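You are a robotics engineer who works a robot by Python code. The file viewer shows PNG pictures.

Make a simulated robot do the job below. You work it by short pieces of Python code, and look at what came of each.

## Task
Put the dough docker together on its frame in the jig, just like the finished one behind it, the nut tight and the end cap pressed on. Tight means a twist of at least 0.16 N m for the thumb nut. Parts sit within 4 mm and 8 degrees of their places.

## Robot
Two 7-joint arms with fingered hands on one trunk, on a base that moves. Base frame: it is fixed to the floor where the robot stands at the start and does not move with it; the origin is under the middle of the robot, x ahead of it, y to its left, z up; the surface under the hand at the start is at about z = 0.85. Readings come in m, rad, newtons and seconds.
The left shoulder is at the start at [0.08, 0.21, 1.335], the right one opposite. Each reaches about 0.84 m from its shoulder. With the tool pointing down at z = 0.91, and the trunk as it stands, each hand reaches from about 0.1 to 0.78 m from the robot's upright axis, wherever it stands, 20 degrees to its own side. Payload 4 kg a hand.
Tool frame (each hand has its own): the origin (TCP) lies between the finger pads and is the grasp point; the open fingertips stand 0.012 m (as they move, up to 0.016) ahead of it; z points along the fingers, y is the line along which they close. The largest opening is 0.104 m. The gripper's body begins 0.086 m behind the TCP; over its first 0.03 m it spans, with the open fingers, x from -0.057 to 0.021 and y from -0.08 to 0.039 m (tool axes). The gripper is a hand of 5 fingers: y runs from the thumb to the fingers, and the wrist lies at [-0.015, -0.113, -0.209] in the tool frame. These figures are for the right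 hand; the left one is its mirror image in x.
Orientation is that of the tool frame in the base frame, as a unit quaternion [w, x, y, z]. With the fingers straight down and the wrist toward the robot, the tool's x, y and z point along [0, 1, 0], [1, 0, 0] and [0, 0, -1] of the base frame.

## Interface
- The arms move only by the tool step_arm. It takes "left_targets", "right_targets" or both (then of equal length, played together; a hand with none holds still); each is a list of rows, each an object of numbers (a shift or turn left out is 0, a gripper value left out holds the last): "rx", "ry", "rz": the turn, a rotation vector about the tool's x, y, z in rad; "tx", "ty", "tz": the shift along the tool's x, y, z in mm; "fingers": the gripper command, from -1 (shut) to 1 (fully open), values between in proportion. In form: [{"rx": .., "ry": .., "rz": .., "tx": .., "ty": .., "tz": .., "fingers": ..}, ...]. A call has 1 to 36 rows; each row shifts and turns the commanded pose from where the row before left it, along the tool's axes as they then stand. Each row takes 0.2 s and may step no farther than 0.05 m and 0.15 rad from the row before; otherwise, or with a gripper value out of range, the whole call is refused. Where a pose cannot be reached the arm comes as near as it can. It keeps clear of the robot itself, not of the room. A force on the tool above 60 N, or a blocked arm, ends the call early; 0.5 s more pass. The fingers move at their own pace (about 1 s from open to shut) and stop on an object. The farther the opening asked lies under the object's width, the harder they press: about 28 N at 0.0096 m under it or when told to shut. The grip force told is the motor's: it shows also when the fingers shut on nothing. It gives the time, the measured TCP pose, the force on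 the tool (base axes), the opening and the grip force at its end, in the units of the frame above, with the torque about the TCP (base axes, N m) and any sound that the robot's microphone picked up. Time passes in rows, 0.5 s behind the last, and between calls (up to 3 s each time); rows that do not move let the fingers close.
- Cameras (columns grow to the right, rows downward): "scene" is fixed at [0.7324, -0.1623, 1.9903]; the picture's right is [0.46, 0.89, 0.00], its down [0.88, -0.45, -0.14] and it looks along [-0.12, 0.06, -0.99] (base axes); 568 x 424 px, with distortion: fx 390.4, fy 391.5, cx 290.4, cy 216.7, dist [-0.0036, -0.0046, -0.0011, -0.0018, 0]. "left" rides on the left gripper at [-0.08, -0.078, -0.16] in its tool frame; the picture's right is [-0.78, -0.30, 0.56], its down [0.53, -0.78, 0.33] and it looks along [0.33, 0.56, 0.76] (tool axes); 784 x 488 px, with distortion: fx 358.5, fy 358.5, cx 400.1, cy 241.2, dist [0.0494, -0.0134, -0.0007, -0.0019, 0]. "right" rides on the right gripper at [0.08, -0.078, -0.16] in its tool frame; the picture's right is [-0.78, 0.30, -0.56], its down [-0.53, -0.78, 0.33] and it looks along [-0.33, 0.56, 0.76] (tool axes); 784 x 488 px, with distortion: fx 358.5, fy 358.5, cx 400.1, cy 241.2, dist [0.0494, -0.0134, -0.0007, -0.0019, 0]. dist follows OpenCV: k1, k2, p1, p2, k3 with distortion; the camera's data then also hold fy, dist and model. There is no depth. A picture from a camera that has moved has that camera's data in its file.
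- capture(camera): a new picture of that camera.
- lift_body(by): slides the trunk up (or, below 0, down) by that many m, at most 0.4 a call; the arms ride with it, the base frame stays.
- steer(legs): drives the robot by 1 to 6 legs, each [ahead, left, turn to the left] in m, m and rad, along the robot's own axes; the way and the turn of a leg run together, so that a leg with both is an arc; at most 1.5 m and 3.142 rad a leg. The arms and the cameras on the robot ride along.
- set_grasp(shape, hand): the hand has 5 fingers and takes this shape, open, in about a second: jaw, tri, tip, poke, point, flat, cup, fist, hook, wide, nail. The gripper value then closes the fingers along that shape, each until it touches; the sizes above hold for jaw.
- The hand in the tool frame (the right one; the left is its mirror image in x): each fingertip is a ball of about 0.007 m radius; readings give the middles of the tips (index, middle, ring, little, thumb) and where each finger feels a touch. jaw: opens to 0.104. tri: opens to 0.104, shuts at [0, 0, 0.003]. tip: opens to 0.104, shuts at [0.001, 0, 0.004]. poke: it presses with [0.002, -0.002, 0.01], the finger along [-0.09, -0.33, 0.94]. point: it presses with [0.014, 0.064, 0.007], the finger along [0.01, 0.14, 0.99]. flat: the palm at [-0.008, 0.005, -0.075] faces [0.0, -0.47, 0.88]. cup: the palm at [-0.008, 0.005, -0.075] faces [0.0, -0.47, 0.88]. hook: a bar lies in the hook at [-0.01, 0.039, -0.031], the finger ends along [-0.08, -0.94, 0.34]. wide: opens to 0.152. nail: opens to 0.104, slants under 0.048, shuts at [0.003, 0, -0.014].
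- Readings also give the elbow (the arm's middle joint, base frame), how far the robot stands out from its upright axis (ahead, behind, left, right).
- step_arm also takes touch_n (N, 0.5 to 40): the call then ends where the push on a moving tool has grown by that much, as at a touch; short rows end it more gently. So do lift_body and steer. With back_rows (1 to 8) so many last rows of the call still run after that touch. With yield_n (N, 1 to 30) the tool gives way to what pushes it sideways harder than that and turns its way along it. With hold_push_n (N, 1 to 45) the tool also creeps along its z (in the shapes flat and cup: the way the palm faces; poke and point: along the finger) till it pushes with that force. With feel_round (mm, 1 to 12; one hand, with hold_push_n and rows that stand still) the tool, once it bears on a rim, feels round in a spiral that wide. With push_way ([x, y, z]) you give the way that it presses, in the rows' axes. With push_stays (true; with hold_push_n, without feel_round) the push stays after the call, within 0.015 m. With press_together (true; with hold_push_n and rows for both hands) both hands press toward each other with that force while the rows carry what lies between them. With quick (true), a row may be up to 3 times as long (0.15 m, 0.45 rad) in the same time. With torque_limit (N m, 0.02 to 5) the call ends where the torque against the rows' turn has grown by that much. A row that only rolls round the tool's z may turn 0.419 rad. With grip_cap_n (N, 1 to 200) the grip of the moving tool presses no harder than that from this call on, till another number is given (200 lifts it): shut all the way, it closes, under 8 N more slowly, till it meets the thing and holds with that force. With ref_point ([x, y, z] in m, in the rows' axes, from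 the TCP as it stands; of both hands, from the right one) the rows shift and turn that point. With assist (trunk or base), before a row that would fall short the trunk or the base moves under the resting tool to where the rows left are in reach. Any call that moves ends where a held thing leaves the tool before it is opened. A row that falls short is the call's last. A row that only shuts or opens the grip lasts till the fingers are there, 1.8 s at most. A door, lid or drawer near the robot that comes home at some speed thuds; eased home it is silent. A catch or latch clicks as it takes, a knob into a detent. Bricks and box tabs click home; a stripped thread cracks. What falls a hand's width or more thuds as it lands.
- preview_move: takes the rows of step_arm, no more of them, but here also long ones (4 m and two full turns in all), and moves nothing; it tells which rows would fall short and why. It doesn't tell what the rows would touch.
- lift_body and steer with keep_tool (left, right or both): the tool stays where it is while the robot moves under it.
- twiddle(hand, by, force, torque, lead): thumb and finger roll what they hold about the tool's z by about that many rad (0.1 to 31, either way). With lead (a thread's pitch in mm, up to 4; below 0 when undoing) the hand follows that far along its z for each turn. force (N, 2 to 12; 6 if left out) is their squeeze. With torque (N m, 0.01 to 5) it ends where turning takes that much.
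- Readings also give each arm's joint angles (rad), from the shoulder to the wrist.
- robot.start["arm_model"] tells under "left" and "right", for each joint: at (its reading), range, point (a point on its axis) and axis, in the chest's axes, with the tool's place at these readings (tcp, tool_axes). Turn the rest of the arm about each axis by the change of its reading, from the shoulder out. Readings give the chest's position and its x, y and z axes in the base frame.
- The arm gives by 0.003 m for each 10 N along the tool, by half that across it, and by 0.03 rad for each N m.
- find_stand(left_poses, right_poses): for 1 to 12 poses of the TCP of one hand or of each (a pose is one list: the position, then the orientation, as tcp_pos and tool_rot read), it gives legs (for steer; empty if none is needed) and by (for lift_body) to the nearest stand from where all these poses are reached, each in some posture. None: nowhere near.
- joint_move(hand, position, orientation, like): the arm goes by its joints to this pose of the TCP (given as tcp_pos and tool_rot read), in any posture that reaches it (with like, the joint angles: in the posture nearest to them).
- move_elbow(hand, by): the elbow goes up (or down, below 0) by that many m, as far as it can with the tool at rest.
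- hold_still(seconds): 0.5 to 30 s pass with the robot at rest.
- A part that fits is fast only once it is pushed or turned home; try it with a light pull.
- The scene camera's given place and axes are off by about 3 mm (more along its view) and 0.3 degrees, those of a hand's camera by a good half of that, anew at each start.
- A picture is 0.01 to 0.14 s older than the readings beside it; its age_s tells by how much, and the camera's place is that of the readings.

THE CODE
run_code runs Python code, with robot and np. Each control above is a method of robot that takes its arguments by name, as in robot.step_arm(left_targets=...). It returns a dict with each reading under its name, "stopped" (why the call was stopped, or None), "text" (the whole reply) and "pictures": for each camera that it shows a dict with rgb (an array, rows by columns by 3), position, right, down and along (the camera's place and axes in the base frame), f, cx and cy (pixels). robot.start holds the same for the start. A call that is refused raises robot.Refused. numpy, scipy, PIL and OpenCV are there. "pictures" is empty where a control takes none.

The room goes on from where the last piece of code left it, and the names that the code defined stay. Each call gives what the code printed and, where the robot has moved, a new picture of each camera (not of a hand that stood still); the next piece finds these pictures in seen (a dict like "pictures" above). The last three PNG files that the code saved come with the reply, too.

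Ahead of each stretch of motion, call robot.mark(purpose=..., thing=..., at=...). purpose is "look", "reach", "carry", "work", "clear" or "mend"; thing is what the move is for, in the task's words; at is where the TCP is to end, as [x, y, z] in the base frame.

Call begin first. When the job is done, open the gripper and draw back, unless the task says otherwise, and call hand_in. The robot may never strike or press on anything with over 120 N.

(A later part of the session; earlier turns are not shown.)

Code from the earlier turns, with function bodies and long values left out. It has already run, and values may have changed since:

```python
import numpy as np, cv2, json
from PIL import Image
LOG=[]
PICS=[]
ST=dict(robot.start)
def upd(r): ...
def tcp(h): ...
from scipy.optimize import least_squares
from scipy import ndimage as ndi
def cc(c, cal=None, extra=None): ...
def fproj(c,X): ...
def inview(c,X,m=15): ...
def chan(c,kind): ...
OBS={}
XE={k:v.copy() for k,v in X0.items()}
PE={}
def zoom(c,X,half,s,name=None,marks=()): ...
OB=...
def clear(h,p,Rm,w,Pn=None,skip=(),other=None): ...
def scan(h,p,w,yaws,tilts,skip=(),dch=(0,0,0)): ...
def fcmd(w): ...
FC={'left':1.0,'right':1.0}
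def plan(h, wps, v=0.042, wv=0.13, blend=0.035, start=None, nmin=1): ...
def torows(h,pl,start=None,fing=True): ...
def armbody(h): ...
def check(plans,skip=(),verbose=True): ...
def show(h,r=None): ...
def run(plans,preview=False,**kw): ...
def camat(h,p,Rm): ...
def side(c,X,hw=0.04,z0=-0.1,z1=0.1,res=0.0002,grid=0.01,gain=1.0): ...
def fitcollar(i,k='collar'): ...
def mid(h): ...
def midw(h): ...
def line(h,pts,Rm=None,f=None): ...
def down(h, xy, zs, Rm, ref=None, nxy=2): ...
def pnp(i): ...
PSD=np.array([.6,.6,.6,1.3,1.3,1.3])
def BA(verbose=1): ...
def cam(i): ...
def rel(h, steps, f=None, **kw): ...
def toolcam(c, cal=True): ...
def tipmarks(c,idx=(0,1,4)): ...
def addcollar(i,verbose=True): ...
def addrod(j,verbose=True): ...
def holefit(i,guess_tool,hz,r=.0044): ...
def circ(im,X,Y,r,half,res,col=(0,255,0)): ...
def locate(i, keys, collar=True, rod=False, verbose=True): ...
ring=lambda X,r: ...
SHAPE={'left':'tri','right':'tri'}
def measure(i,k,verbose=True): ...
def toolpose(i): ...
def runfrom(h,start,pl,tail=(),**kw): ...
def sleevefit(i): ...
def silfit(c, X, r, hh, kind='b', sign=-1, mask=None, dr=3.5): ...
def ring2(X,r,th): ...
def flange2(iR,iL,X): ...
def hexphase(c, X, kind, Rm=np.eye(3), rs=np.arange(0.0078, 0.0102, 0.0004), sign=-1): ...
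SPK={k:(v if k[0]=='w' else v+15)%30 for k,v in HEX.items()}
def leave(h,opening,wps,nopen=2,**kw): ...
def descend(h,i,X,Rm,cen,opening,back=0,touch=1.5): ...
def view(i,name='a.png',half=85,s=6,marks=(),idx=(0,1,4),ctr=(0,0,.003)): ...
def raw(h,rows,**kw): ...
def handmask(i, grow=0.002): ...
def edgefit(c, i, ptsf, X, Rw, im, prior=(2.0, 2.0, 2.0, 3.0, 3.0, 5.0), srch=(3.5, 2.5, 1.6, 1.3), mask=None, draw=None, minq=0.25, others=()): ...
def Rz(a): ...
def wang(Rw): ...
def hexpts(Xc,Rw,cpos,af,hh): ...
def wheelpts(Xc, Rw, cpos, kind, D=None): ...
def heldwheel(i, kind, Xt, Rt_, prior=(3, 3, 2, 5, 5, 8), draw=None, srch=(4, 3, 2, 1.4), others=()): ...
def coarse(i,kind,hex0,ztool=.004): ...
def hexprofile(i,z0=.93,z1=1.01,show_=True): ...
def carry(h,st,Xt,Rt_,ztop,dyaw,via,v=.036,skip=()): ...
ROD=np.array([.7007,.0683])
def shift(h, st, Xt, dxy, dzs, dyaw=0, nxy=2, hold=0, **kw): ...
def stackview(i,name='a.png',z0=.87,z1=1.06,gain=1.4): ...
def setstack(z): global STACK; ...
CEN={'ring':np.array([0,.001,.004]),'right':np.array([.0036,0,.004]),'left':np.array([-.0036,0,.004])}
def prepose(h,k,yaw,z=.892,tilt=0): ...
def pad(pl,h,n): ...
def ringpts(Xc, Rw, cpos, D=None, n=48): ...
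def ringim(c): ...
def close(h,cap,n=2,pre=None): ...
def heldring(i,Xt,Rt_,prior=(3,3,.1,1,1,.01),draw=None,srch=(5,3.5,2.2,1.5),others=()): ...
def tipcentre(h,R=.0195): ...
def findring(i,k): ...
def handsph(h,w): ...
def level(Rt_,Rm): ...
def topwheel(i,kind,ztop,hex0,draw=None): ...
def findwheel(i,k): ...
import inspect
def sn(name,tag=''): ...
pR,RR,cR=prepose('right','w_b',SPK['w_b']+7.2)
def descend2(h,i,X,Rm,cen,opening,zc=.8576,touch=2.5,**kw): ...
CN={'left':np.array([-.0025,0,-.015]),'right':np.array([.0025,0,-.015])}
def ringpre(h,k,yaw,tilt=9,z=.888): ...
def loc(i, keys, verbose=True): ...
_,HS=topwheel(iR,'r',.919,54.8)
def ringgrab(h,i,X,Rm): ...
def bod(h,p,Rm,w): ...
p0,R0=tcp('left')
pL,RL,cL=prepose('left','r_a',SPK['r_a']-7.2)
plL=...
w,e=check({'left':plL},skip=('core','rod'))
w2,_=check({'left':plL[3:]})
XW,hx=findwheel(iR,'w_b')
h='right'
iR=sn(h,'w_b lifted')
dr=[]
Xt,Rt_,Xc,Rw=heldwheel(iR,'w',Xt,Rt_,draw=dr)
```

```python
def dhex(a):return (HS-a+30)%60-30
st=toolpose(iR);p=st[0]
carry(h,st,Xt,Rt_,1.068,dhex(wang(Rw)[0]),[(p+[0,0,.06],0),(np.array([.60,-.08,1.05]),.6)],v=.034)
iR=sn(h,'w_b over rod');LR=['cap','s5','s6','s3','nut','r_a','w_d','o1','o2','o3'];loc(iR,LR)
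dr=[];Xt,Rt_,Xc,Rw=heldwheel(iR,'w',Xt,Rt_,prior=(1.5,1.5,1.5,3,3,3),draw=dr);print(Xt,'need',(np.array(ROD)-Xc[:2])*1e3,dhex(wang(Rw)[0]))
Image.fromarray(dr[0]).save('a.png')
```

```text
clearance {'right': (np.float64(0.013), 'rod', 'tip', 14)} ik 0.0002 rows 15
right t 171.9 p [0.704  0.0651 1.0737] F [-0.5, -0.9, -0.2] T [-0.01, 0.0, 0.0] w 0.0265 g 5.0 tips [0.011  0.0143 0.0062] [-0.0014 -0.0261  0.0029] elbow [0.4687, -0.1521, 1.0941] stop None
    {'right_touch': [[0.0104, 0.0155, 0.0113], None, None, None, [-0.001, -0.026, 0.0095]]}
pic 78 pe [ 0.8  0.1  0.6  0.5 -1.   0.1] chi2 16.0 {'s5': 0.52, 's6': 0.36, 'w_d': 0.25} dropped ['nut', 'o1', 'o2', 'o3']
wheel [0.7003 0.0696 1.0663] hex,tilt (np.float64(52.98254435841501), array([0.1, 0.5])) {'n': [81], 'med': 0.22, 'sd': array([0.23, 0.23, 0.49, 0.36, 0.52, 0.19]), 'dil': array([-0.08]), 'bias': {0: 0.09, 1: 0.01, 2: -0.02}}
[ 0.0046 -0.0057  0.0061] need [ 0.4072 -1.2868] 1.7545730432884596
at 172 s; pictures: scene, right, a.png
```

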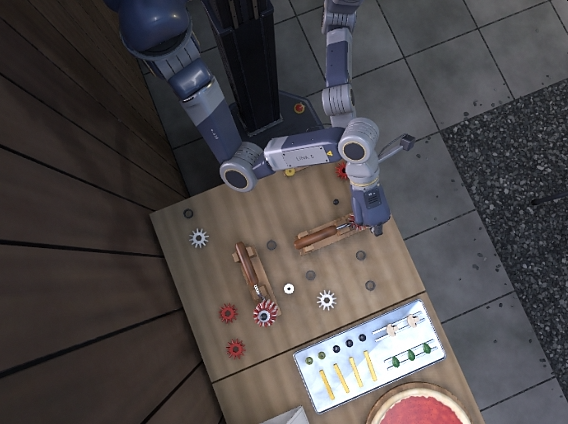

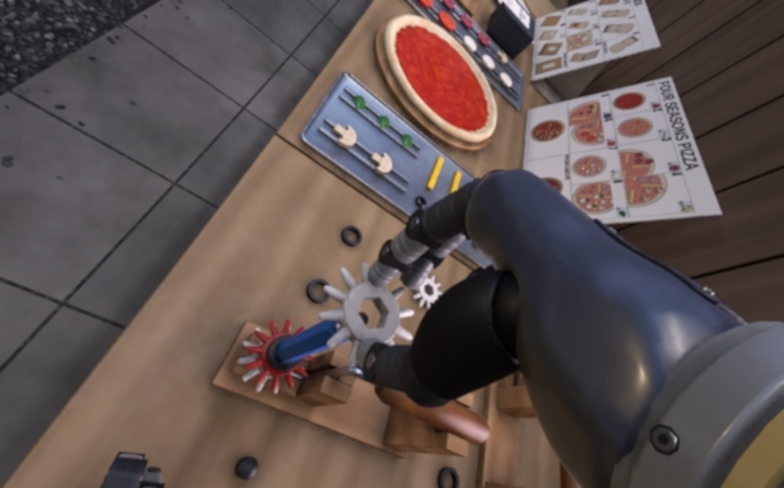

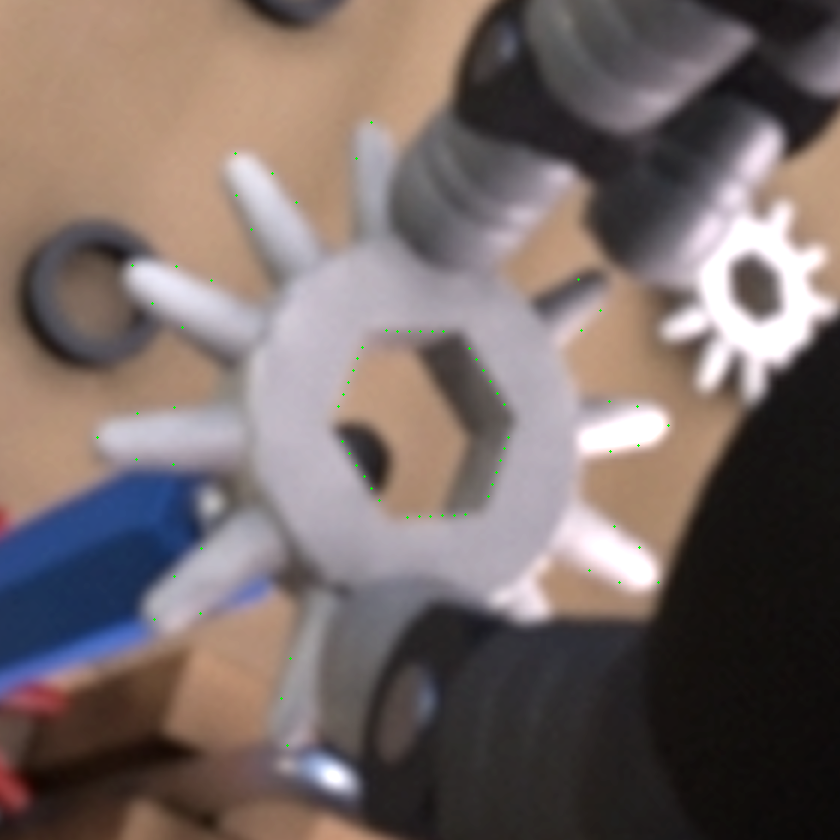

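```python
POLY=np.array([(462,190),(478,166),(532,164),(604,211),(704,281),(752,318),(800,316),(800,500),(575,500),(526,422),(512,378),(440,414),(405,404),(405,338),(436,291),(476,258)])
def visible(i,keys,held=None):
    P_=PICS[i];m=handmask(i,.003).copy();pl=POLY.copy()
    if P_['name']=='left':pl[:,0]=800-pl[:,0]
    cv2.fillPoly(m,[pl.astype(np.int32)],1);c=cc(P_)
    if held:
        t=toolcam(P_);uv=fproj(t,np.array(held[0]));cv2.circle(m,(int(uv[0]),int(uv[1])),int(358*held[1]/np.linalg.norm(np.array(held[0])-t['position'])),1,-1)
    for kk in('rod','core','stack','handle','post','block'):
        a,b,rr=OB[kk]
        for s in np.linspace(0,1,14):
            X=a*(1-s)+b*s
            if (X-c['position'])@c['along']>.05 and inview(P_,X,-60):
                uv=fproj(c,X);cv2.circle(m,(int(uv[0]),int(uv[1])),int(358*rr*(.8 if kk in('post','block') else 1)/np.linalg.norm(X-c['position'])),1,-1)
    D=ndi.distance_transform_edt(m==0);out=[]
    for k in keys:
        if not inview(P_,XE[k],22):continue
        uv=fproj(c,XE[k]);r=358*(.029 if k[1]=='_' else .0145 if k[0] in 'sn' else .009)/np.linalg.norm(XE[k]-c['position'])
        if D[int(uv[1]),int(uv[0])]>r*.9:out.append(k)
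    return out
LEFTOVER=['w_c','w_d','r_a','r_c','r_d','s1','s2','s3','s5','s6','nut','cap','o1','o2','o3']
def loca(i,held=None):loc(i,visible(i,LEFTOVER,held))
shift(h,toolpose(iR),Xt,[.0003,-.0009],[3,8,11,7,3],dhex(wang(Rw)[0]))
iR=sn(h,'w_b over hex');loca(iR,(Xt,.03))
dr=[];Xt,Rt_,Xc,Rw=heldwheel(iR,'w',Xt,Rt_,prior=(1,1,1,2,2,3),draw=dr);print(Xt,'need',(np.array(ROD)-Xc[:2])*1e3,dhex(wang(Rw)[0]))
topwheel(iR,'r',.918,HS)
zoom(cam(iR),np.r_[ROD,1.03],60,7,'a.png',marks=[ring(np.r_[ROD,1.052],.003)]);
```

```text
right t 173.4 p [0.7042 0.0633 1.0428] F [-0.6, 0.4, -0.3] T [0.02, -0.05, 0.0] w 0.0265 g 5.4 tips [0.011  0.0143 0.0062] [-0.0014 -0.0261  0.0029] elbow [0.459, -0.1638, 1.0785] stop None
    {'right_touch': [[0.0096, 0.0153, 0.0108], None, None, None, [-0.0008, -0.0261, 0.0105]]}
pic 79 pe [ 0.9  0.3  0.1  0.6 -1.9 -0. ] chi2 5.4 {'s6': 0.13} dropped ['o1']
wheel [0.7007 0.0681 1.0368] hex,tilt (np.float64(54.90330087447911), array([-0.1,  0.7])) {'n': [77], 'med': 0.28, 'sd': array([0.28, 0.29, 0.62, 0.45, 0.61, 0.2 ]), 'dil': array([-0.02]), 'bias': {0: 0.18, 1: -0.05, 2: -0.14}}
[ 0.0043 -0.0054  0.0067] need [-0.0346  0.193 ] -0.16618347277563572
top wheel [0.7014 0.0683 0.9177] (np.float64(54.72719393603777), array([-0.,  0.])) [63] 0.31
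at 173 s; pictures: scene, right, a.png
```

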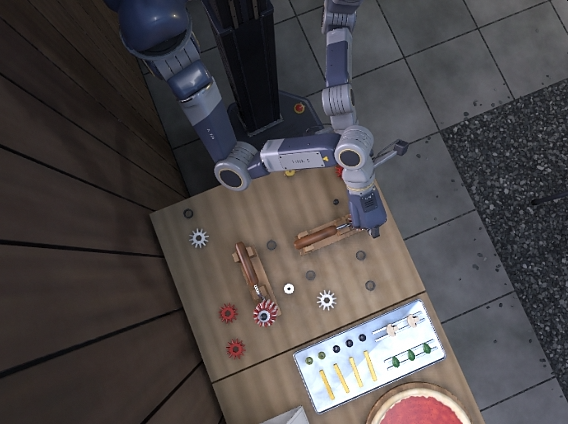

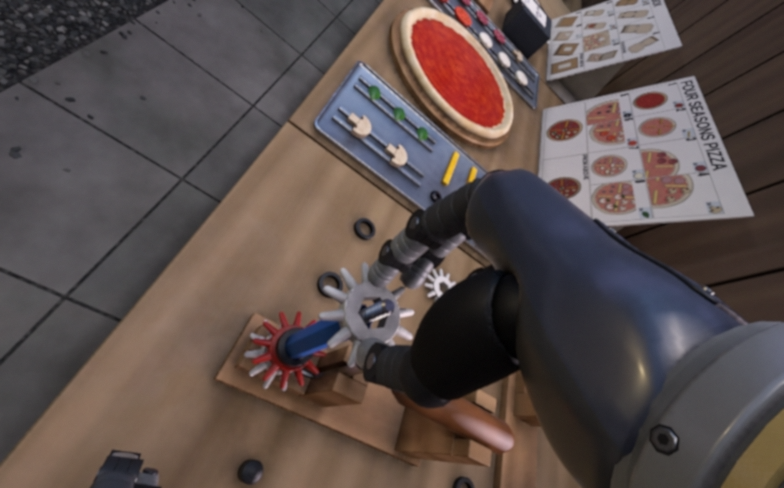

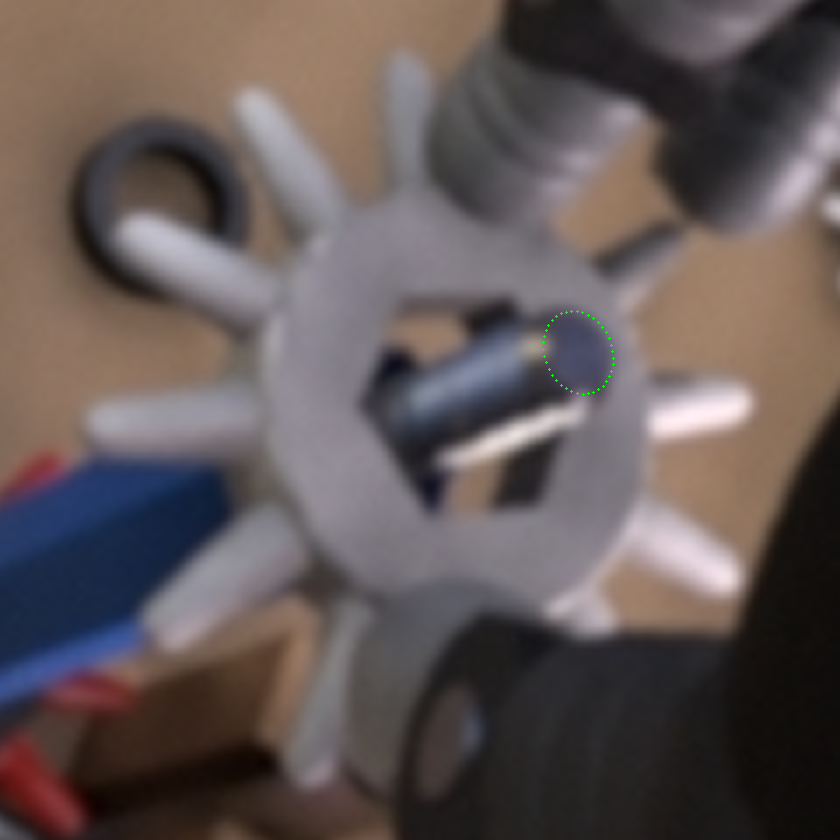

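```python
def steps_on(ztop,thick=.0082,zend=.982):
    # ease the lower face over the sleeve's top, then go on down
    gap=(ztop-thick-1.0235)*1e3;s=[]
    if gap>2.5:s+=[gap*.55,gap*.45]
    elif gap>.3:s+=[gap]
    s+=[1,1,1,1.2,1.5,2,3];rest=(ztop-zend)*1e3-sum(s)
    if rest>0:n=int(np.ceil(rest/5));s+=[rest/n]*n
    return s
r=shift(h,toolpose(iR),Xt,[0,0],steps_on(Xc[2]),0,nxy=1,touch_n=2.5)
if not r['stopped'] and ST[h+'_grip_force']>3:
    iR=sn(h,'w_b on hex');a=view(iR,None,half=100,s=4,idx=None)
    p,Rm=toolpose(iR);X2=heldwheel(iR,'w',Xt,Rt_,prior=(1,1,1,2,2,3))[2]
    if X2[2]<1.0:
        robot.mark(purpose='clear',thing='second white spiked wheel',at=[.705,.064,1.10])
        raw(h,[dict(fingers=fcmd(.075))])
        iR=sn(h,'w_b released');b=view(iR,None,half=100,s=4,idx=None);Image.fromarray(np.hstack([a,b])).save('a.png')
        loca(iR);topwheel(iR,'w',.935,HS)
```

```text
right t 177.2 p [0.7052 0.0629 0.988 ] F [0.0, 1.1, -0.3] T [0.0, 0.03, 0.0] w 0.027 g 4.8 tips [0.011  0.0143 0.0062] [-0.0004 -0.0251  0.0023] elbow [0.4321, -0.1714, 1.059] stop None
    {'right_touch': [[0.0103, 0.0154, 0.0107], None, None, None, [-0.002, -0.0251, 0.0099]]}
wheel [0.7005 0.069  0.9822] hex,tilt (np.float64(56.096265700707484), array([-0.6,  0.9])) {'n': [58], 'med': 0.19, 'sd': array([0.22, 0.22, 0.51, 0.44, 0.58, 0.19]), 'dil': array([0.17]), 'bias': {0: 0.08, 1: -0.04, 2: -0.13}}
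right t 178.4 p [0.7051 0.0622 0.9871] F [-0.7, -0.3, -0.5] T [0.0, 0.0, 0.02] w 0.075 g 0.0 tips [0.0094 0.0441 0.0043] [ 0.0002 -0.0451  0.0031] elbow [0.4328, -0.1731, 1.0543] stop None
pic 81 pe [ 0.3  1.2 -0.1  2.  -0.5  0.3] chi2 7.4 {'s5': 0.13} dropped []
top wheel [0.7007 0.0677 0.9368] (np.float64(51.37090151254322), array([ 0.4, -0.1])) [59] 0.19
at 178 s; pictures: scene, right, a.png
```

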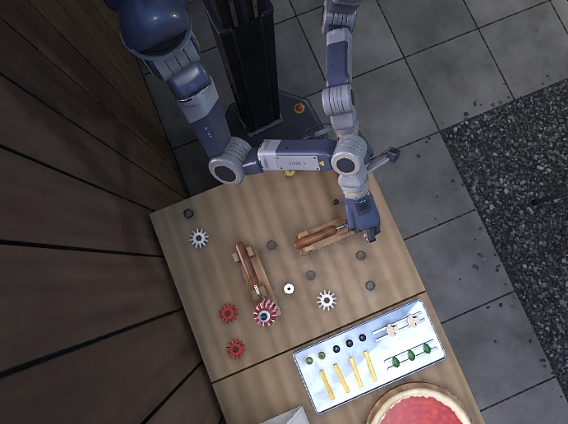

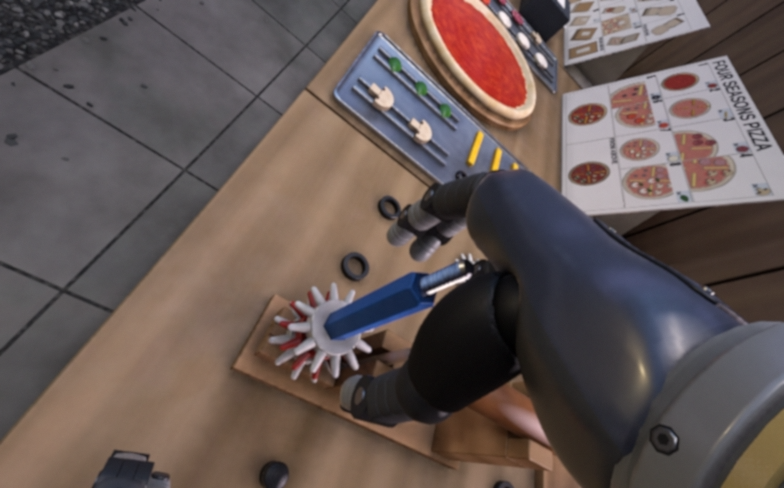

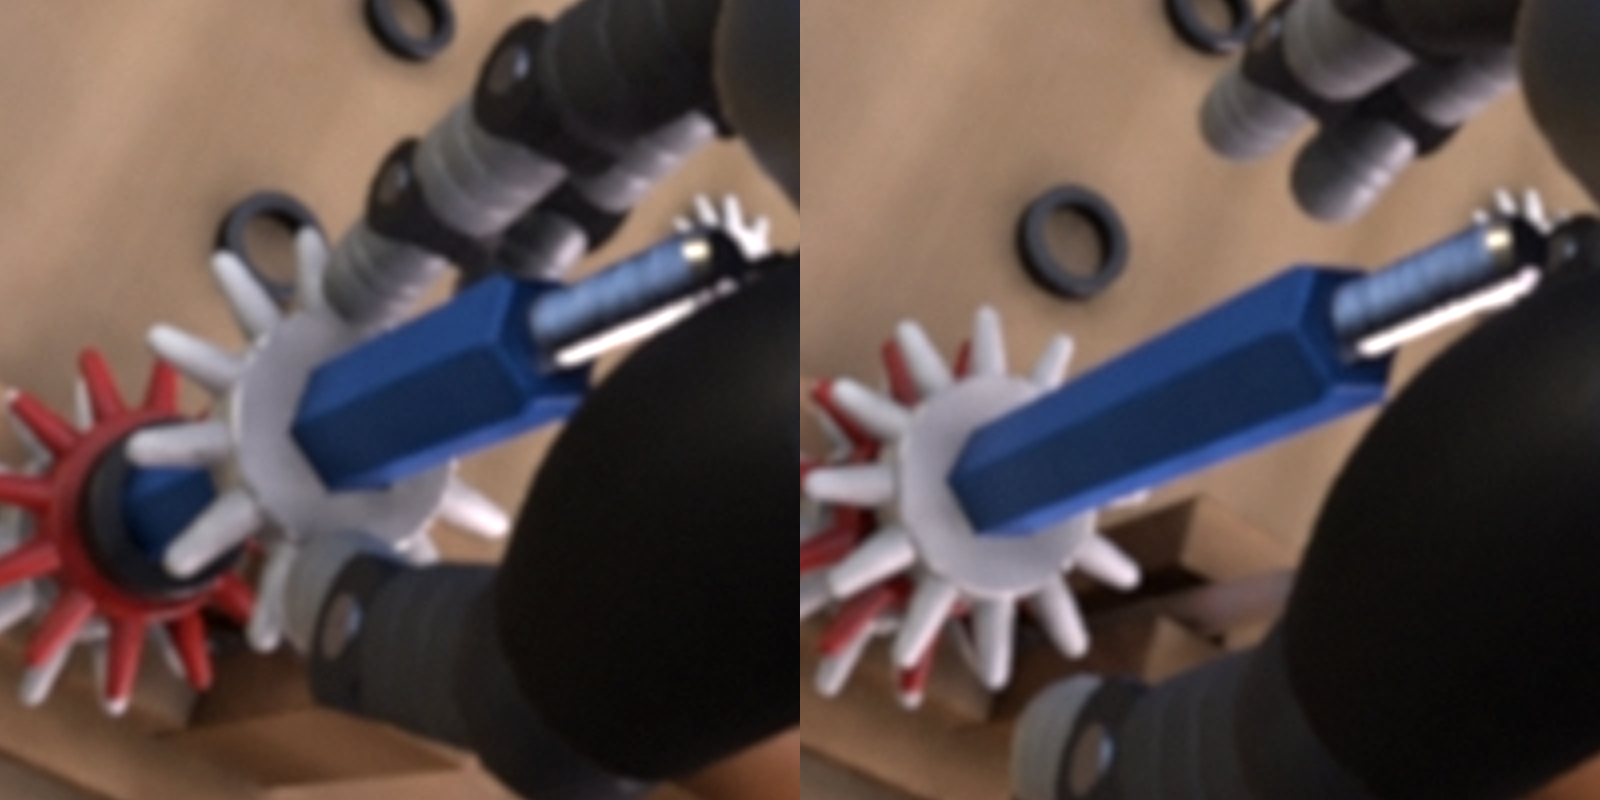

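```python
hexprofile(iR,.955,1.0)
setstack(.937)
h='right'
for yw in(-25,-10,5):
    pR,RR=ringpre(h,'s1',yw);scan(h,pR-[0,0,.03],.04,[yw],[9]);scan(h,pR,.104,[yw],[9])
pR,RR=ringpre(h,'s1',-5);p0,R0=tcp(h)
plR=plan(h,[(p0+[0,0,.11],R0,.075),(np.array([.58,-.12,1.08]),RR,.07),(pR+[0,.01,.09],RR,.06),(pR,RR,.06)],v=.042,blend=.03)
check({h:plR},skip=('core',));check({h:plR[4:]});run({h:plR},preview=True)
```

```text
width 17.85 centre 0.42 edge 5.77 corner 50.5
r t 9  -25:e1.9/5(table+-hand)
r t 9  -25:e2.0/35
r t 9  -10:e1.8/5(table+-hand)
r t 9  -10:e1.9/27
r t 9  5:e1.7/-2(wall-wrist)
r t 9  5:e1.8/-2(wall-wrist)
clearance {'right': (np.float64(0.017), 'wall', 'wrist', 18)} ik 0.0001 rows 19
clearance {'right': (np.float64(0.017), 'wall', 'wrist', 14)} ik 0.0001 rows 15
every row is in reach
right fingertips at the last pose, as now bent (base frame): [[0.498, -0.353, 0.872], [0.497, -0.371, 0.869], [0.444, -0.391, 0.926], [0.442, -0.403, 0.93], [0.409, -0.354, 0.871]]
at 178 s; pictures: scene
```

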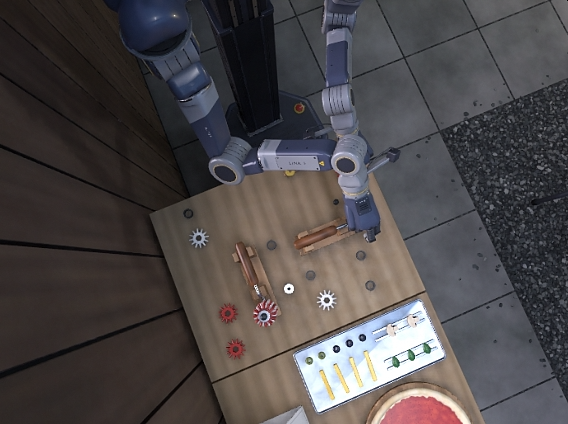

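```python
HS=51.0
pR,RR=ringpre(h,'s1',-24,z=.897);p0,R0=tcp(h)
plR=plan(h,[(p0+[0,0,.11],R0,.075),(np.array([.58,-.12,1.08]),RR,.07),(pR+[0,.01,.09],RR,.06),(pR,RR,.06)],v=.042,blend=.03)
w,e=check({h:plR},skip=('core',));assert w[h][0]>.012 and e<.001
robot.mark(purpose='reach',thing='third spacer ring',at=[float(v) for v in pR-[0,0,.04]])
run({h:plR})
upd(robot.set_grasp(shape='nail',hand=h));SHAPE[h]='nail';FC[h]=1
raw(h,[dict(fingers=fcmd(.038))],grip_cap_n=12)
iR=sn(h,'s1 pre');print(ST[h+'_fingertips']);loca(iR);XR=findring(iR,'s1')
p,Rm=toolpose(iR);print('cen now',p+Rm@CN[h])
zoom(cam(iR),XR,50,7,'a.png',marks=[ring(XR,.0136),ring(XR,.0098)]);
```

```text
clearance {'right': (np.float64(0.019), 'rod', 'hand', 0)} ik 0.0002 rows 19
right t 183.5 p [ 0.4544 -0.3569  0.884 ] F [0.0, -0.5, -0.9] T [-0.01, -0.02, 0.02] w 0.0602 g 0.0 tips [0.009  0.0365 0.0038] [ 0.0004 -0.0378  0.0039] elbow [0.1301, -0.1415, 1.0244] stop None
   off [1.5 2.1 2.2] mm [-0.16 -0.13  0.09] deg
    {"right joints allow a turn about the tool's z of": [1.745, -0.873]}
right t 186.1 p [ 0.4542 -0.3568  0.8835] F [0.1, -0.1, 0.0] T [0.01, 0.01, -0.03] w 0.0363 g 0.0 tips [ 0.0021  0.0244 -0.0156] [ 0.0026 -0.0244 -0.0147] elbow [0.1301, -0.1415, 1.0244] stop None
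[[0.0021, 0.0244, -0.0156], [-0.009, -0.0038, -0.0484], [-0.0254, -0.0071, -0.0564], [-0.0365, -0.0083, -0.0625], [0.0026, -0.0244, -0.0147]]
pic 82 pe [-0.   0.7  0.1  0.8  0.   0.1] chi2 1.6 {'w_c': 0.05} dropped []
s1 [ 0.4537 -0.3582  0.8585] 0.25 [64]
cen now [ 0.4545 -0.359   0.8983]
at 186 s; pictures: scene, right, a.png
```

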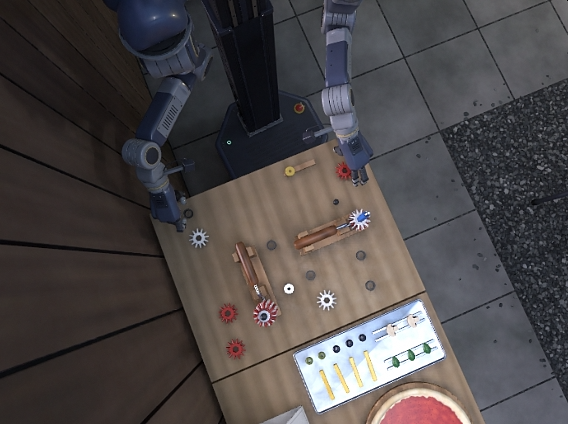

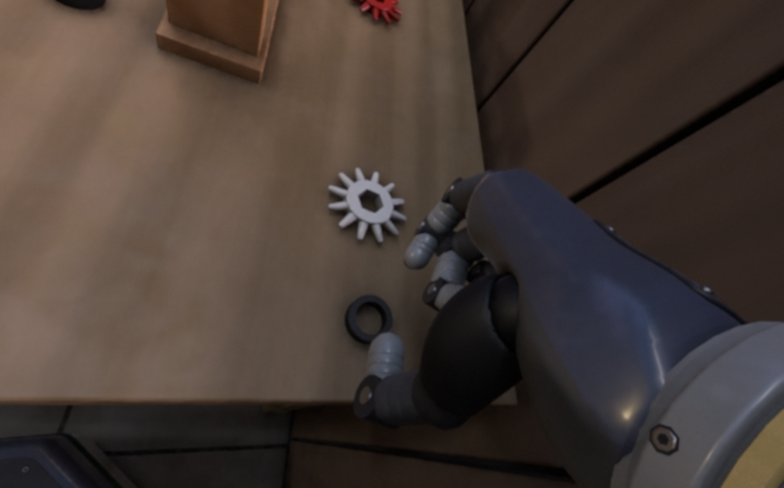

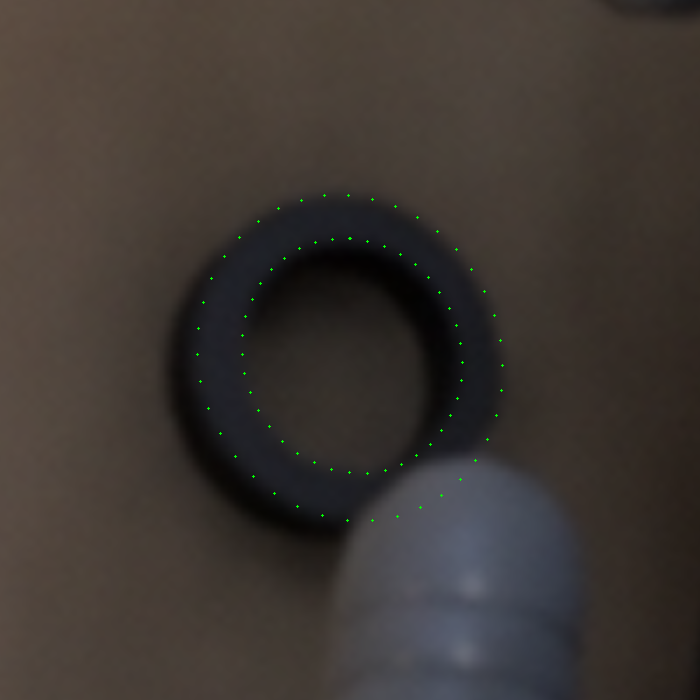

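```python
robot.mark(purpose='reach',thing='third spacer ring',at=[.4537,-.358,.8425])
iR=ringgrab(h,iR,XR,RR)
if iR:
    view(iR,'a.png',half=70,s=6,idx=(0,4),ctr=(0,0,-.012))
    loca(iR);p,Rm=toolpose(iR)
    Xt,Rt_,Xc,Rw=heldring(iR,Rm.T@(np.r_[XR[:2],.8585]-p),Rm.T,prior=(3,3,.1,1,1,.01));print(Xt)
```

```text
right t 189.2 p [ 0.4526 -0.3572  0.8435] F [1.2, -1.9, 2.0] T [0.06, 0.08, -0.01] w 0.0387 g 0.0 tips [ 0.002   0.0261 -0.0138] [ 0.0011 -0.0259 -0.0151] elbow [0.1203, -0.1411, 1.0278] stop stopped in row 12 (right hand): the force on the tool changed by as much as was asked; the commanded pose now lies on the row's line, as far along as the tool got
    {'right_touch': [None, None, None, None, [-0.0026, -0.029, -0.0066]]}
tip z 0.8575 0.8586 [None, None, None, None, [-0.0026, -0.029, -0.0066]]
right t 191.4 p [ 0.4529 -0.3575  0.8434] F [0.7, 0.0, 3.4] T [0.02, 0.03, 0.06] w 0.0221 g 5.1 tips [ 0.0029  0.0177 -0.0128] [ 0.0025 -0.02   -0.0148] elbow [0.1163, -0.1408, 1.0294] stop None
    {'right_touch': [[0.0021, 0.0143, -0.0121], None, None, None, [0.0029, -0.0157, -0.0117]]}
pic 83 pe [ 0.4  0.8  0.2  0.8 -0.5 -0.1] chi2 2.9 {'w_c': 0.05} dropped []
ring [ 0.4519 -0.3567  0.8585] tilt [0.4 0.8] {'n': [57], 'med': 0.3, 'sd': array([0.09, 0.09, 0.1 , 0.57, 0.61, 0.01]), 'dil': array([-0.18]), 'bias': {0: -0.0, 1: -0.06, 2: 0.06, 3: 0.0}}
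[ 0.0034 -0.0012 -0.015 ]
at 191 s; pictures: scene, right, a.png
```

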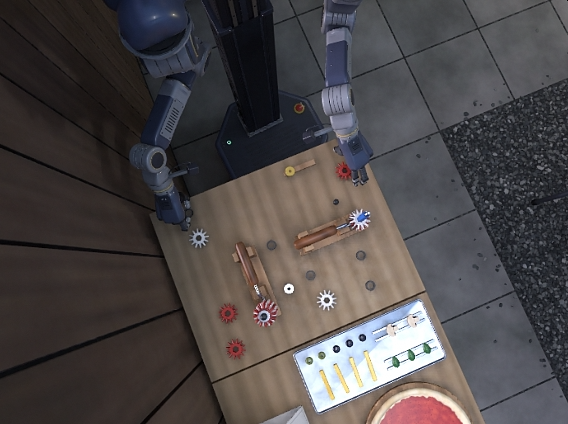

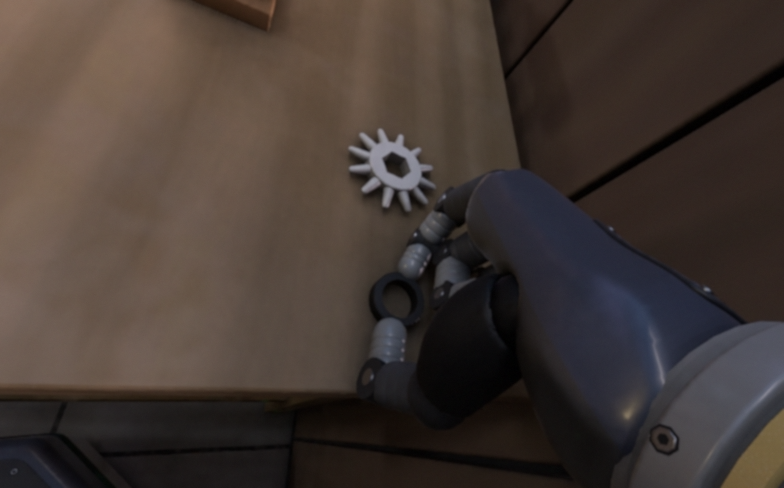

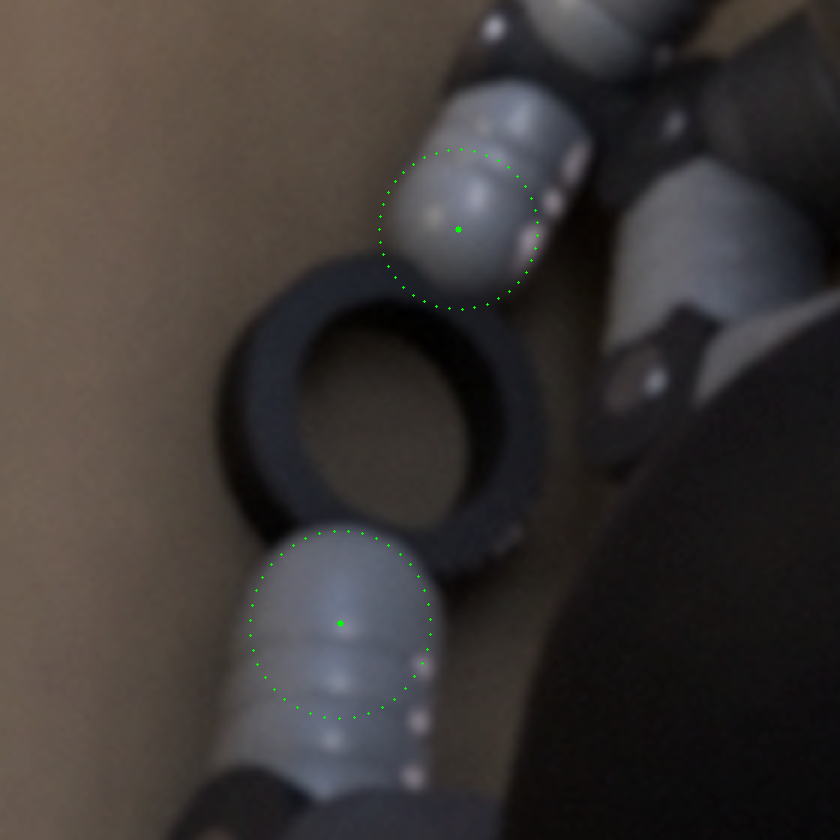

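```python
robot.mark(purpose='carry',thing='third spacer ring',at=[.70,.066,1.053])
carry(h,(p,Rm),Xt,Rt_,1.068,32,[(p+[0,0,.05],0),(np.array([.57,-.13,1.03]),.6)],v=.038)
iR=sn(h,'s1 over rod');loca(iR,(Xt,.016))
dr=[];Xt,Rt_,Xc,Rw=heldring(iR,Xt,Rt_,prior=(2,2,1,6,6,.01),draw=dr);print(Xt,'need',(np.array(ROD)-Xc[:2])*1e3)
Image.fromarray(dr[0]).save('a.png')
```

```text
clearance {'right': (np.float64(0.013), 'rod', 'tip', 17)} ik 0.0002 rows 18
right t 196.2 p [0.7042 0.0668 1.053 ] F [-0.9, 0.8, -0.7] T [-0.03, 0.02, -0.02] w 0.0224 g 4.9 tips [ 0.0037  0.0181 -0.0141] [ 0.0018 -0.0198 -0.0147] elbow [0.4056, -0.1109, 1.0496] stop None
    {'right_touch': [[0.0011, 0.0125, -0.0133], None, None, None, [0.0031, -0.0143, -0.0133]]}
no landmarks
ring [0.7023 0.0655 1.0685] tilt [ 0.2 -3.4] {'n': [61], 'med': 0.2, 'sd': array([0.42, 0.18, 0.88, 0.8 , 0.86, 0.01]), 'dil': array([-0.56]), 'bias': {0: 0.11, 1: -0.17, 2: -0.66, 3: 0.15}}
[ 0.0031 -0.002  -0.0156] need [-1.5933  2.8463]
at 196 s; pictures: scene, right, a.png
```

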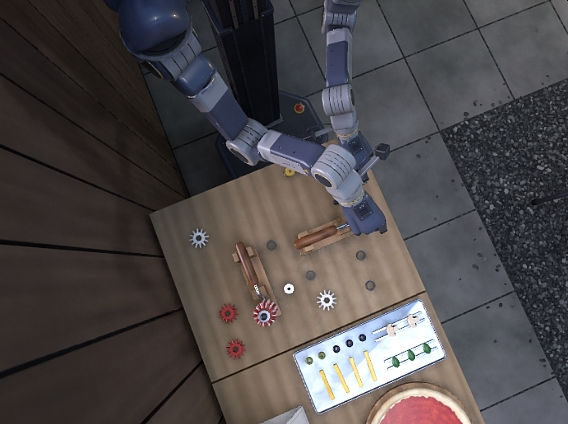

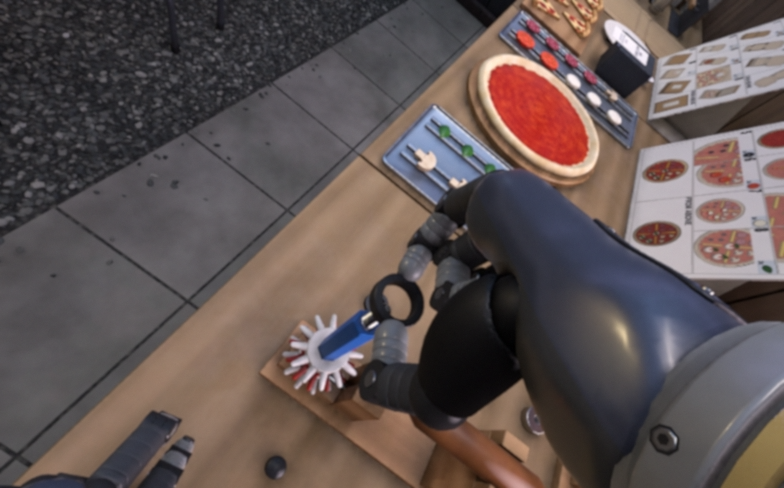

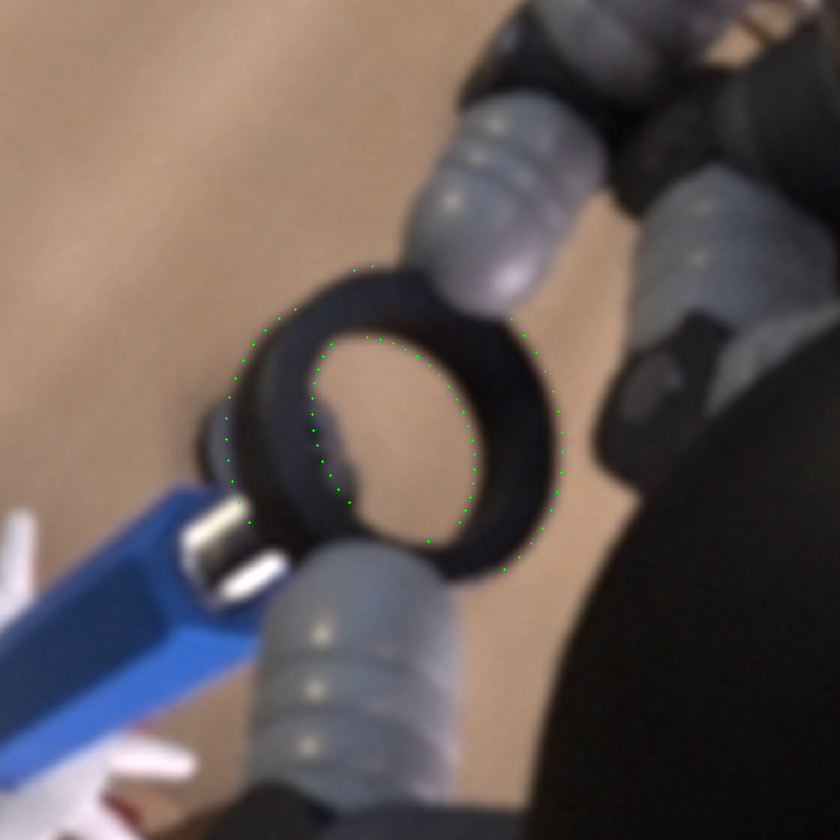

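```python
TOPW=['w',.9362]
def loca(i,held=None,stack=True,verbose=True):
    for kk in [kk for kk in OBS if kk[0]==i]:del OBS[kk]
    PE.pop(i,None);ks=[];P_=PICS[i]
    global inview
    iv=inview;inview=lambda c,X,m=0:iv(c,X,min(m,14));keys=visible(i,LEFTOVER,held);inview=iv
    for k in keys:
        r=358*(.029 if k[1]=='_' else .0145 if k[0] in 'sn' else .009)/np.linalg.norm(XE[k]-P_['position'])
        if not inview(P_,XE[k],r+3):continue
        try:measure(i,k,False)
        except Exception as e:continue
        if (i,k) in OBS:
            if np.linalg.norm(fproj(cc(P_),XE[k])-OBS[(i,k)])<7:ks.append(k)
            else:del OBS[(i,k)]
    sg={k:.2 for k in ks}
    XE['top']=np.r_[ROD,TOPW[1]]
    if stack and inview(P_,XE['top'],45) and np.linalg.norm(P_['tcp'][:2]-ROD)<.05:
        c=cam(i);m=handmask(i).copy()
        for z in np.arange(TOPW[1],1.05,.003):
            uv=fproj(c,np.r_[ROD,z]);cv2.circle(m,(int(uv[0]),int(uv[1])),int(358*(.0145 if z<TOPW[1]+.01 else .011)/np.linalg.norm(np.r_[ROD,z]-c['position'])),1,-1)
        if held:
            t=toolcam(P_);uv=fproj(t,np.array(held[0]));cv2.circle(m,(int(uv[0]),int(uv[1])),int(358*held[1]/np.linalg.norm(np.array(held[0])-t['position'])),1,-1)
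        Xc,R_,info=edgefit(c,i,lambda X,R,cp:wheelpts(X,R,cp,TOPW[0]),XE['top'],Rz(HS),chan(c,TOPW[0]),prior=(2,2,.1,.3,.3,6),mask=m,srch=(4,3,2,1.4))
        if info['n'][0]>=25:
            OBS[(i,'top')]=fproj(c,Xc);ks.append('top');sg['top']=.35
            if verbose:print('stack wheel',((Xc-XE['top'])*1e3).round(1),wang(R_)[0].round(1),info['n'],info['med'])
    def fit(ks):
        s=np.array([sg[k] for k in ks])[:,None]
        f=lambda e:np.concatenate([((fproj(cc(P_,extra=e*1e-3),np.array([XE[k] for k in ks]))-np.array([OBS[(i,k)] for k in ks]))/s).ravel(),e/PSD])
        o=least_squares(f,np.zeros(6));return o.x,(o.fun**2).sum(),o.fun[:-6].reshape(-1,2)*s
    if not ks:print('no landmarks');return
    cur=list(ks)
    while True:
        x,c2,res=fit(cur)
        if len(cur)<=1 or (c2<8+5*len(cur) and np.abs(res).max()<.7):break
        cur=min(([k for k in cur if k!=d] for d in cur),key=lambda s:fit(s)[1])
    PE[i]=x*1e-3
    for k in ks:
        if k not in cur:del OBS[(i,k)]
    if verbose:print('pic',i,'pe',x.round(1),'chi2',round(c2,1),{k:float(np.abs(e).max().round(2)) for k,e in zip(cur,res)},'dropped',[k for k in ks if k not in cur])
LEFTOVER.remove('s1')
loca(iR,(Xt,.016))
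Xt=np.array([.0034,-.0012,-.015])
dr=[];Xt,Rt_,Xc,Rw=heldring(iR,Xt,Rt_,prior=(2,2,.3,6,6,.01),draw=dr);print(Xt,'need',(np.array(ROD)-Xc[:2])*1e3)
zoom(cam(iR),np.r_[ROD,1.03],60,7,'a.png',marks=[ring(np.r_[ROD,1.022],.004),ring(Xc,.0136)]);
```

```text
stack wheel [ 0.6 -2.2  0. ] 51.6 [59] 0.15
pic 84 pe [-0.7  0.1 -0.3  0.5  1.2 -0.6] chi2 3.2 {'cap': 0.07} dropped ['top']
ring [0.7017 0.066  1.0678] tilt [-0.2 -3.5] {'n': [60], 'med': 0.29, 'sd': array([0.19, 0.1 , 0.34, 0.68, 0.65, 0.01]), 'dil': array([-0.6]), 'bias': {0: 0.1, 1: -0.29, 2: -0.74, 3: 0.18}}
[ 0.0029 -0.0019 -0.0152] need [-0.9787  2.2674]
at 196 s; pictures: a.png
```

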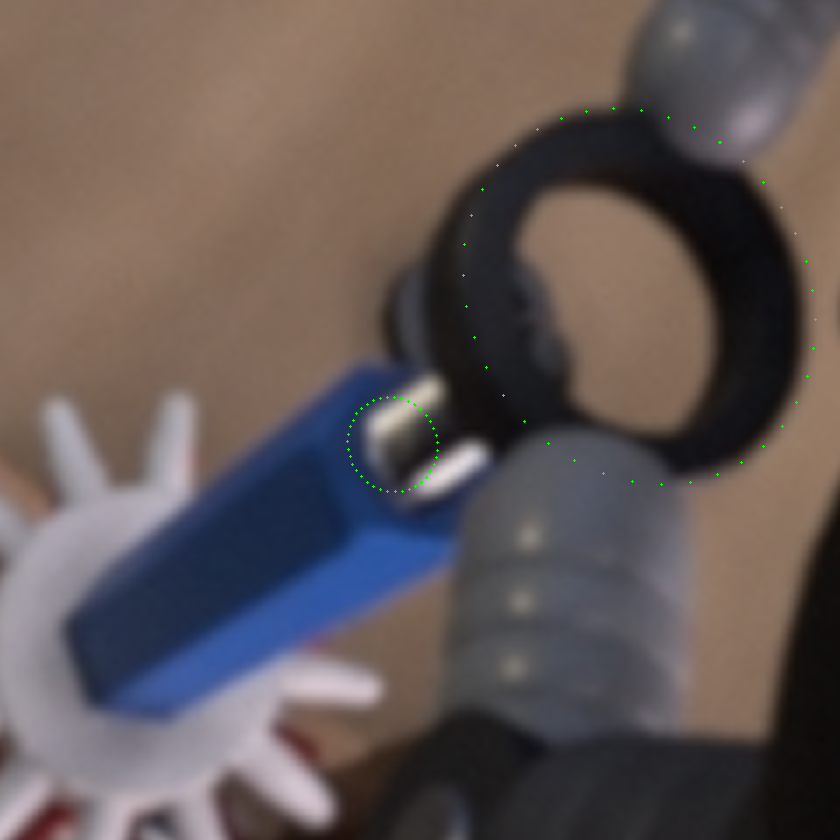

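```python
iR=sn('right','s1 over rod 2');loca(iR,(Xt,.016))
PE.pop(iR,None)
dr=[];topwheel(iR,'w',.9362,HS,draw=dr)
c=cam(iR);a=zoom(c,XE['cap'],30,14,marks=[XE['cap']])[0]
iL=sn('left','r_a pre');loc(iL,['cap','r_a']);c=cam(iL)
b=zoom(c,np.r_[ROD,.915],70,6,marks=[ring(np.r_[ROD,.9362],.0155),ring(np.r_[ROD,.918],.0155),ring(np.r_[ROD,.901],.0155)])[0]
Image.fromarray(np.hstack([dr[0],a,b])).save('a.png');print(XE['cap'])
```

```text
stack wheel [ 0.6 -2.2  0. ] 51.5 [59] 0.15
pic 85 pe [-0.7  0.1 -0.3  0.5  1.2 -0.6] chi2 3.1 {'cap': 0.06} dropped ['top']
top wheel [0.7011 0.0662 0.9373] (np.float64(51.47376438986035), array([ 0.9, -0.1])) [59] 0.12
pic 86 pe [ 0.1 -0.   0.6 -0.1 -0.3 -1.6] chi2 5.7 {'cap': 0.2, 'r_a': 0.18} dropped []
[0.6212 0.0458 0.8564]
at 196 s; pictures: none, as the robot has not moved
```

```python
Image.fromarray(dr[0]).save('a.png');Image.fromarray(a).resize((420,420)).save('b.png');Image.fromarray(b).save('c.png')
```

```text
at 196 s; pictures: a.png, b.png, c.png
```

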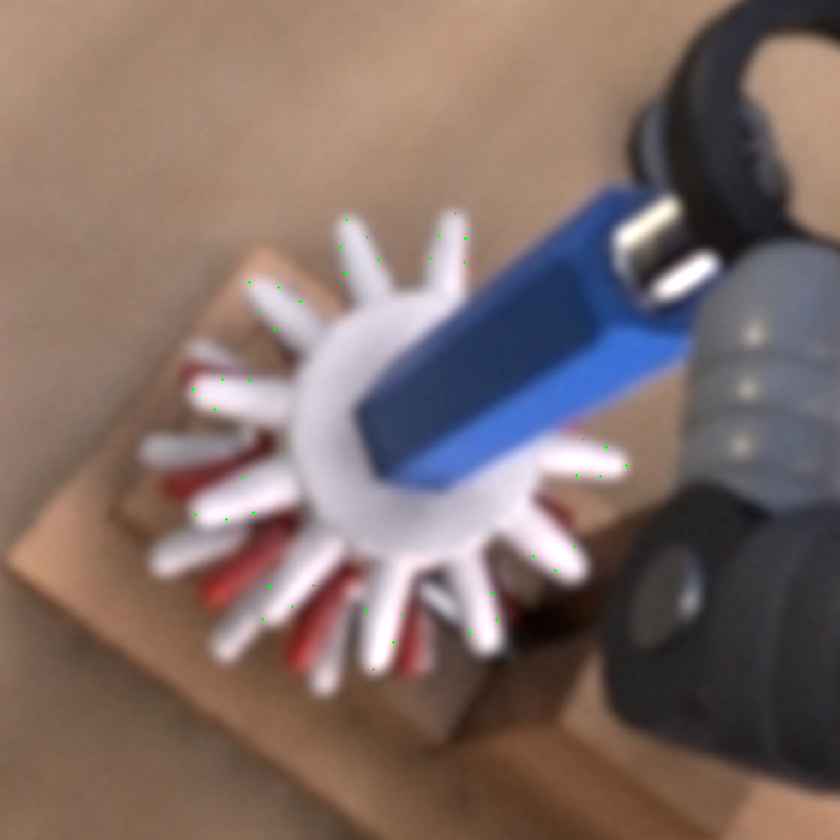

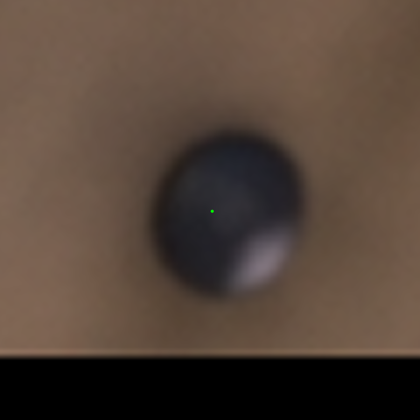

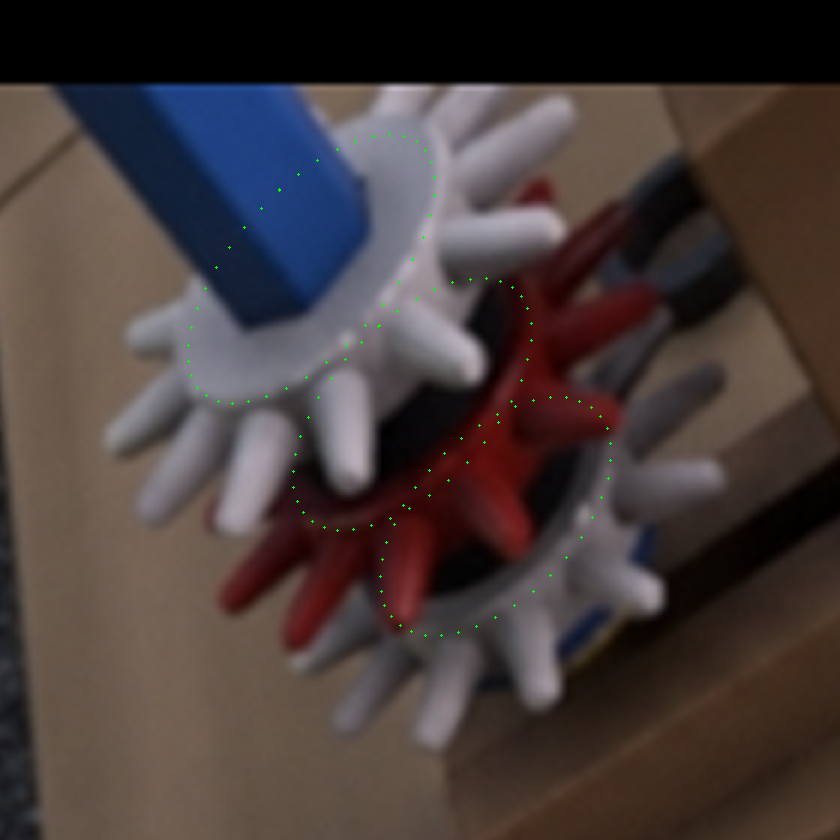

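```python
src=inspect.getsource(loca).replace("inview(P_,XE[k],r+3)","inview(P_,XE[k],max(r*1.5+3,25))");SRC_LOCA=src;exec(src)
TOPW=['w',.9367];HS=51.4
loca(iR,(Xt,.016))
Xt,Rt_,Xc,Rw=heldring(iR,Xt,Rt_,prior=(2,2,.3,6,6,.01));need=np.array(ROD)-Xc[:2];print(Xt,'need',need*1e3)
assert np.linalg.norm(need)<.004
shift(h,toolpose(iR),Xt,need*.8,[1,4,10,11,6,2],0)
iR=sn(h,'s1 over hex');loca(iR,(Xt,.016))
dr=[];Xt,Rt_,Xc,Rw=heldring(iR,Xt,Rt_,prior=(1,1,.3,3,3,.01),draw=dr);print(Xt,'need',(np.array(ROD)-Xc[:2])*1e3)
zoom(cam(iR),np.r_[ROD,1.03],60,7,'a.png',marks=[ring(np.r_[ROD,1.052],.003),ring(Xc,.0136)]);
```

```text
stack wheel [ 0.5 -2.2 -0. ] 51.5 [59] 0.19
pic 85 pe [-1.2 -0.5 -0.1 -0.6  1.7 -0.6] chi2 8.1 {'top': 0.33} dropped []
ring [0.7022 0.067  1.0679] tilt [ 0.6 -3.6] {'n': [60], 'med': 0.26, 'sd': array([0.22, 0.11, 0.41, 0.75, 0.63, 0.01]), 'dil': array([-0.54]), 'bias': {0: 0.06, 1: -0.26, 2: -0.57, 3: 0.17}}
[ 0.0029 -0.0018 -0.0153] need [-1.502   1.3439]
right t 197.7 p [0.7022 0.0667 1.0181] F [-0.1, -0.2, 0.6] T [0.02, 0.02, -0.03] w 0.0221 g 5.8 tips [ 0.0037  0.0181 -0.0141] [ 0.0027 -0.02   -0.0151] elbow [0.3892, -0.1221, 1.0373] stop None
    {'right_touch': [[0.0006, 0.0124, -0.0125], None, None, None, [0.0036, -0.0141, -0.0141]]}
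stack wheel [ 0.6 -0.6 -0. ] 51.4 [50] 0.22
pic 87 pe [-0.5  0.1 -0.1  0.2  0.7 -0.1] chi2 1.3 {'top': 0.13} dropped []
ring [0.7003 0.0681 1.0331] tilt [ 0.8 -4.7] {'n': [43], 'med': 0.34, 'sd': array([0.2 , 0.11, 0.31, 0.85, 0.9 , 0.01]), 'dil': array([-0.46]), 'bias': {0: 0.08, 1: -0.23, 2: -1.09, 3: 0.13}}
[ 0.0034 -0.0014 -0.0153] need [0.3601 0.1987]
at 198 s; pictures: scene, right, a.png
```

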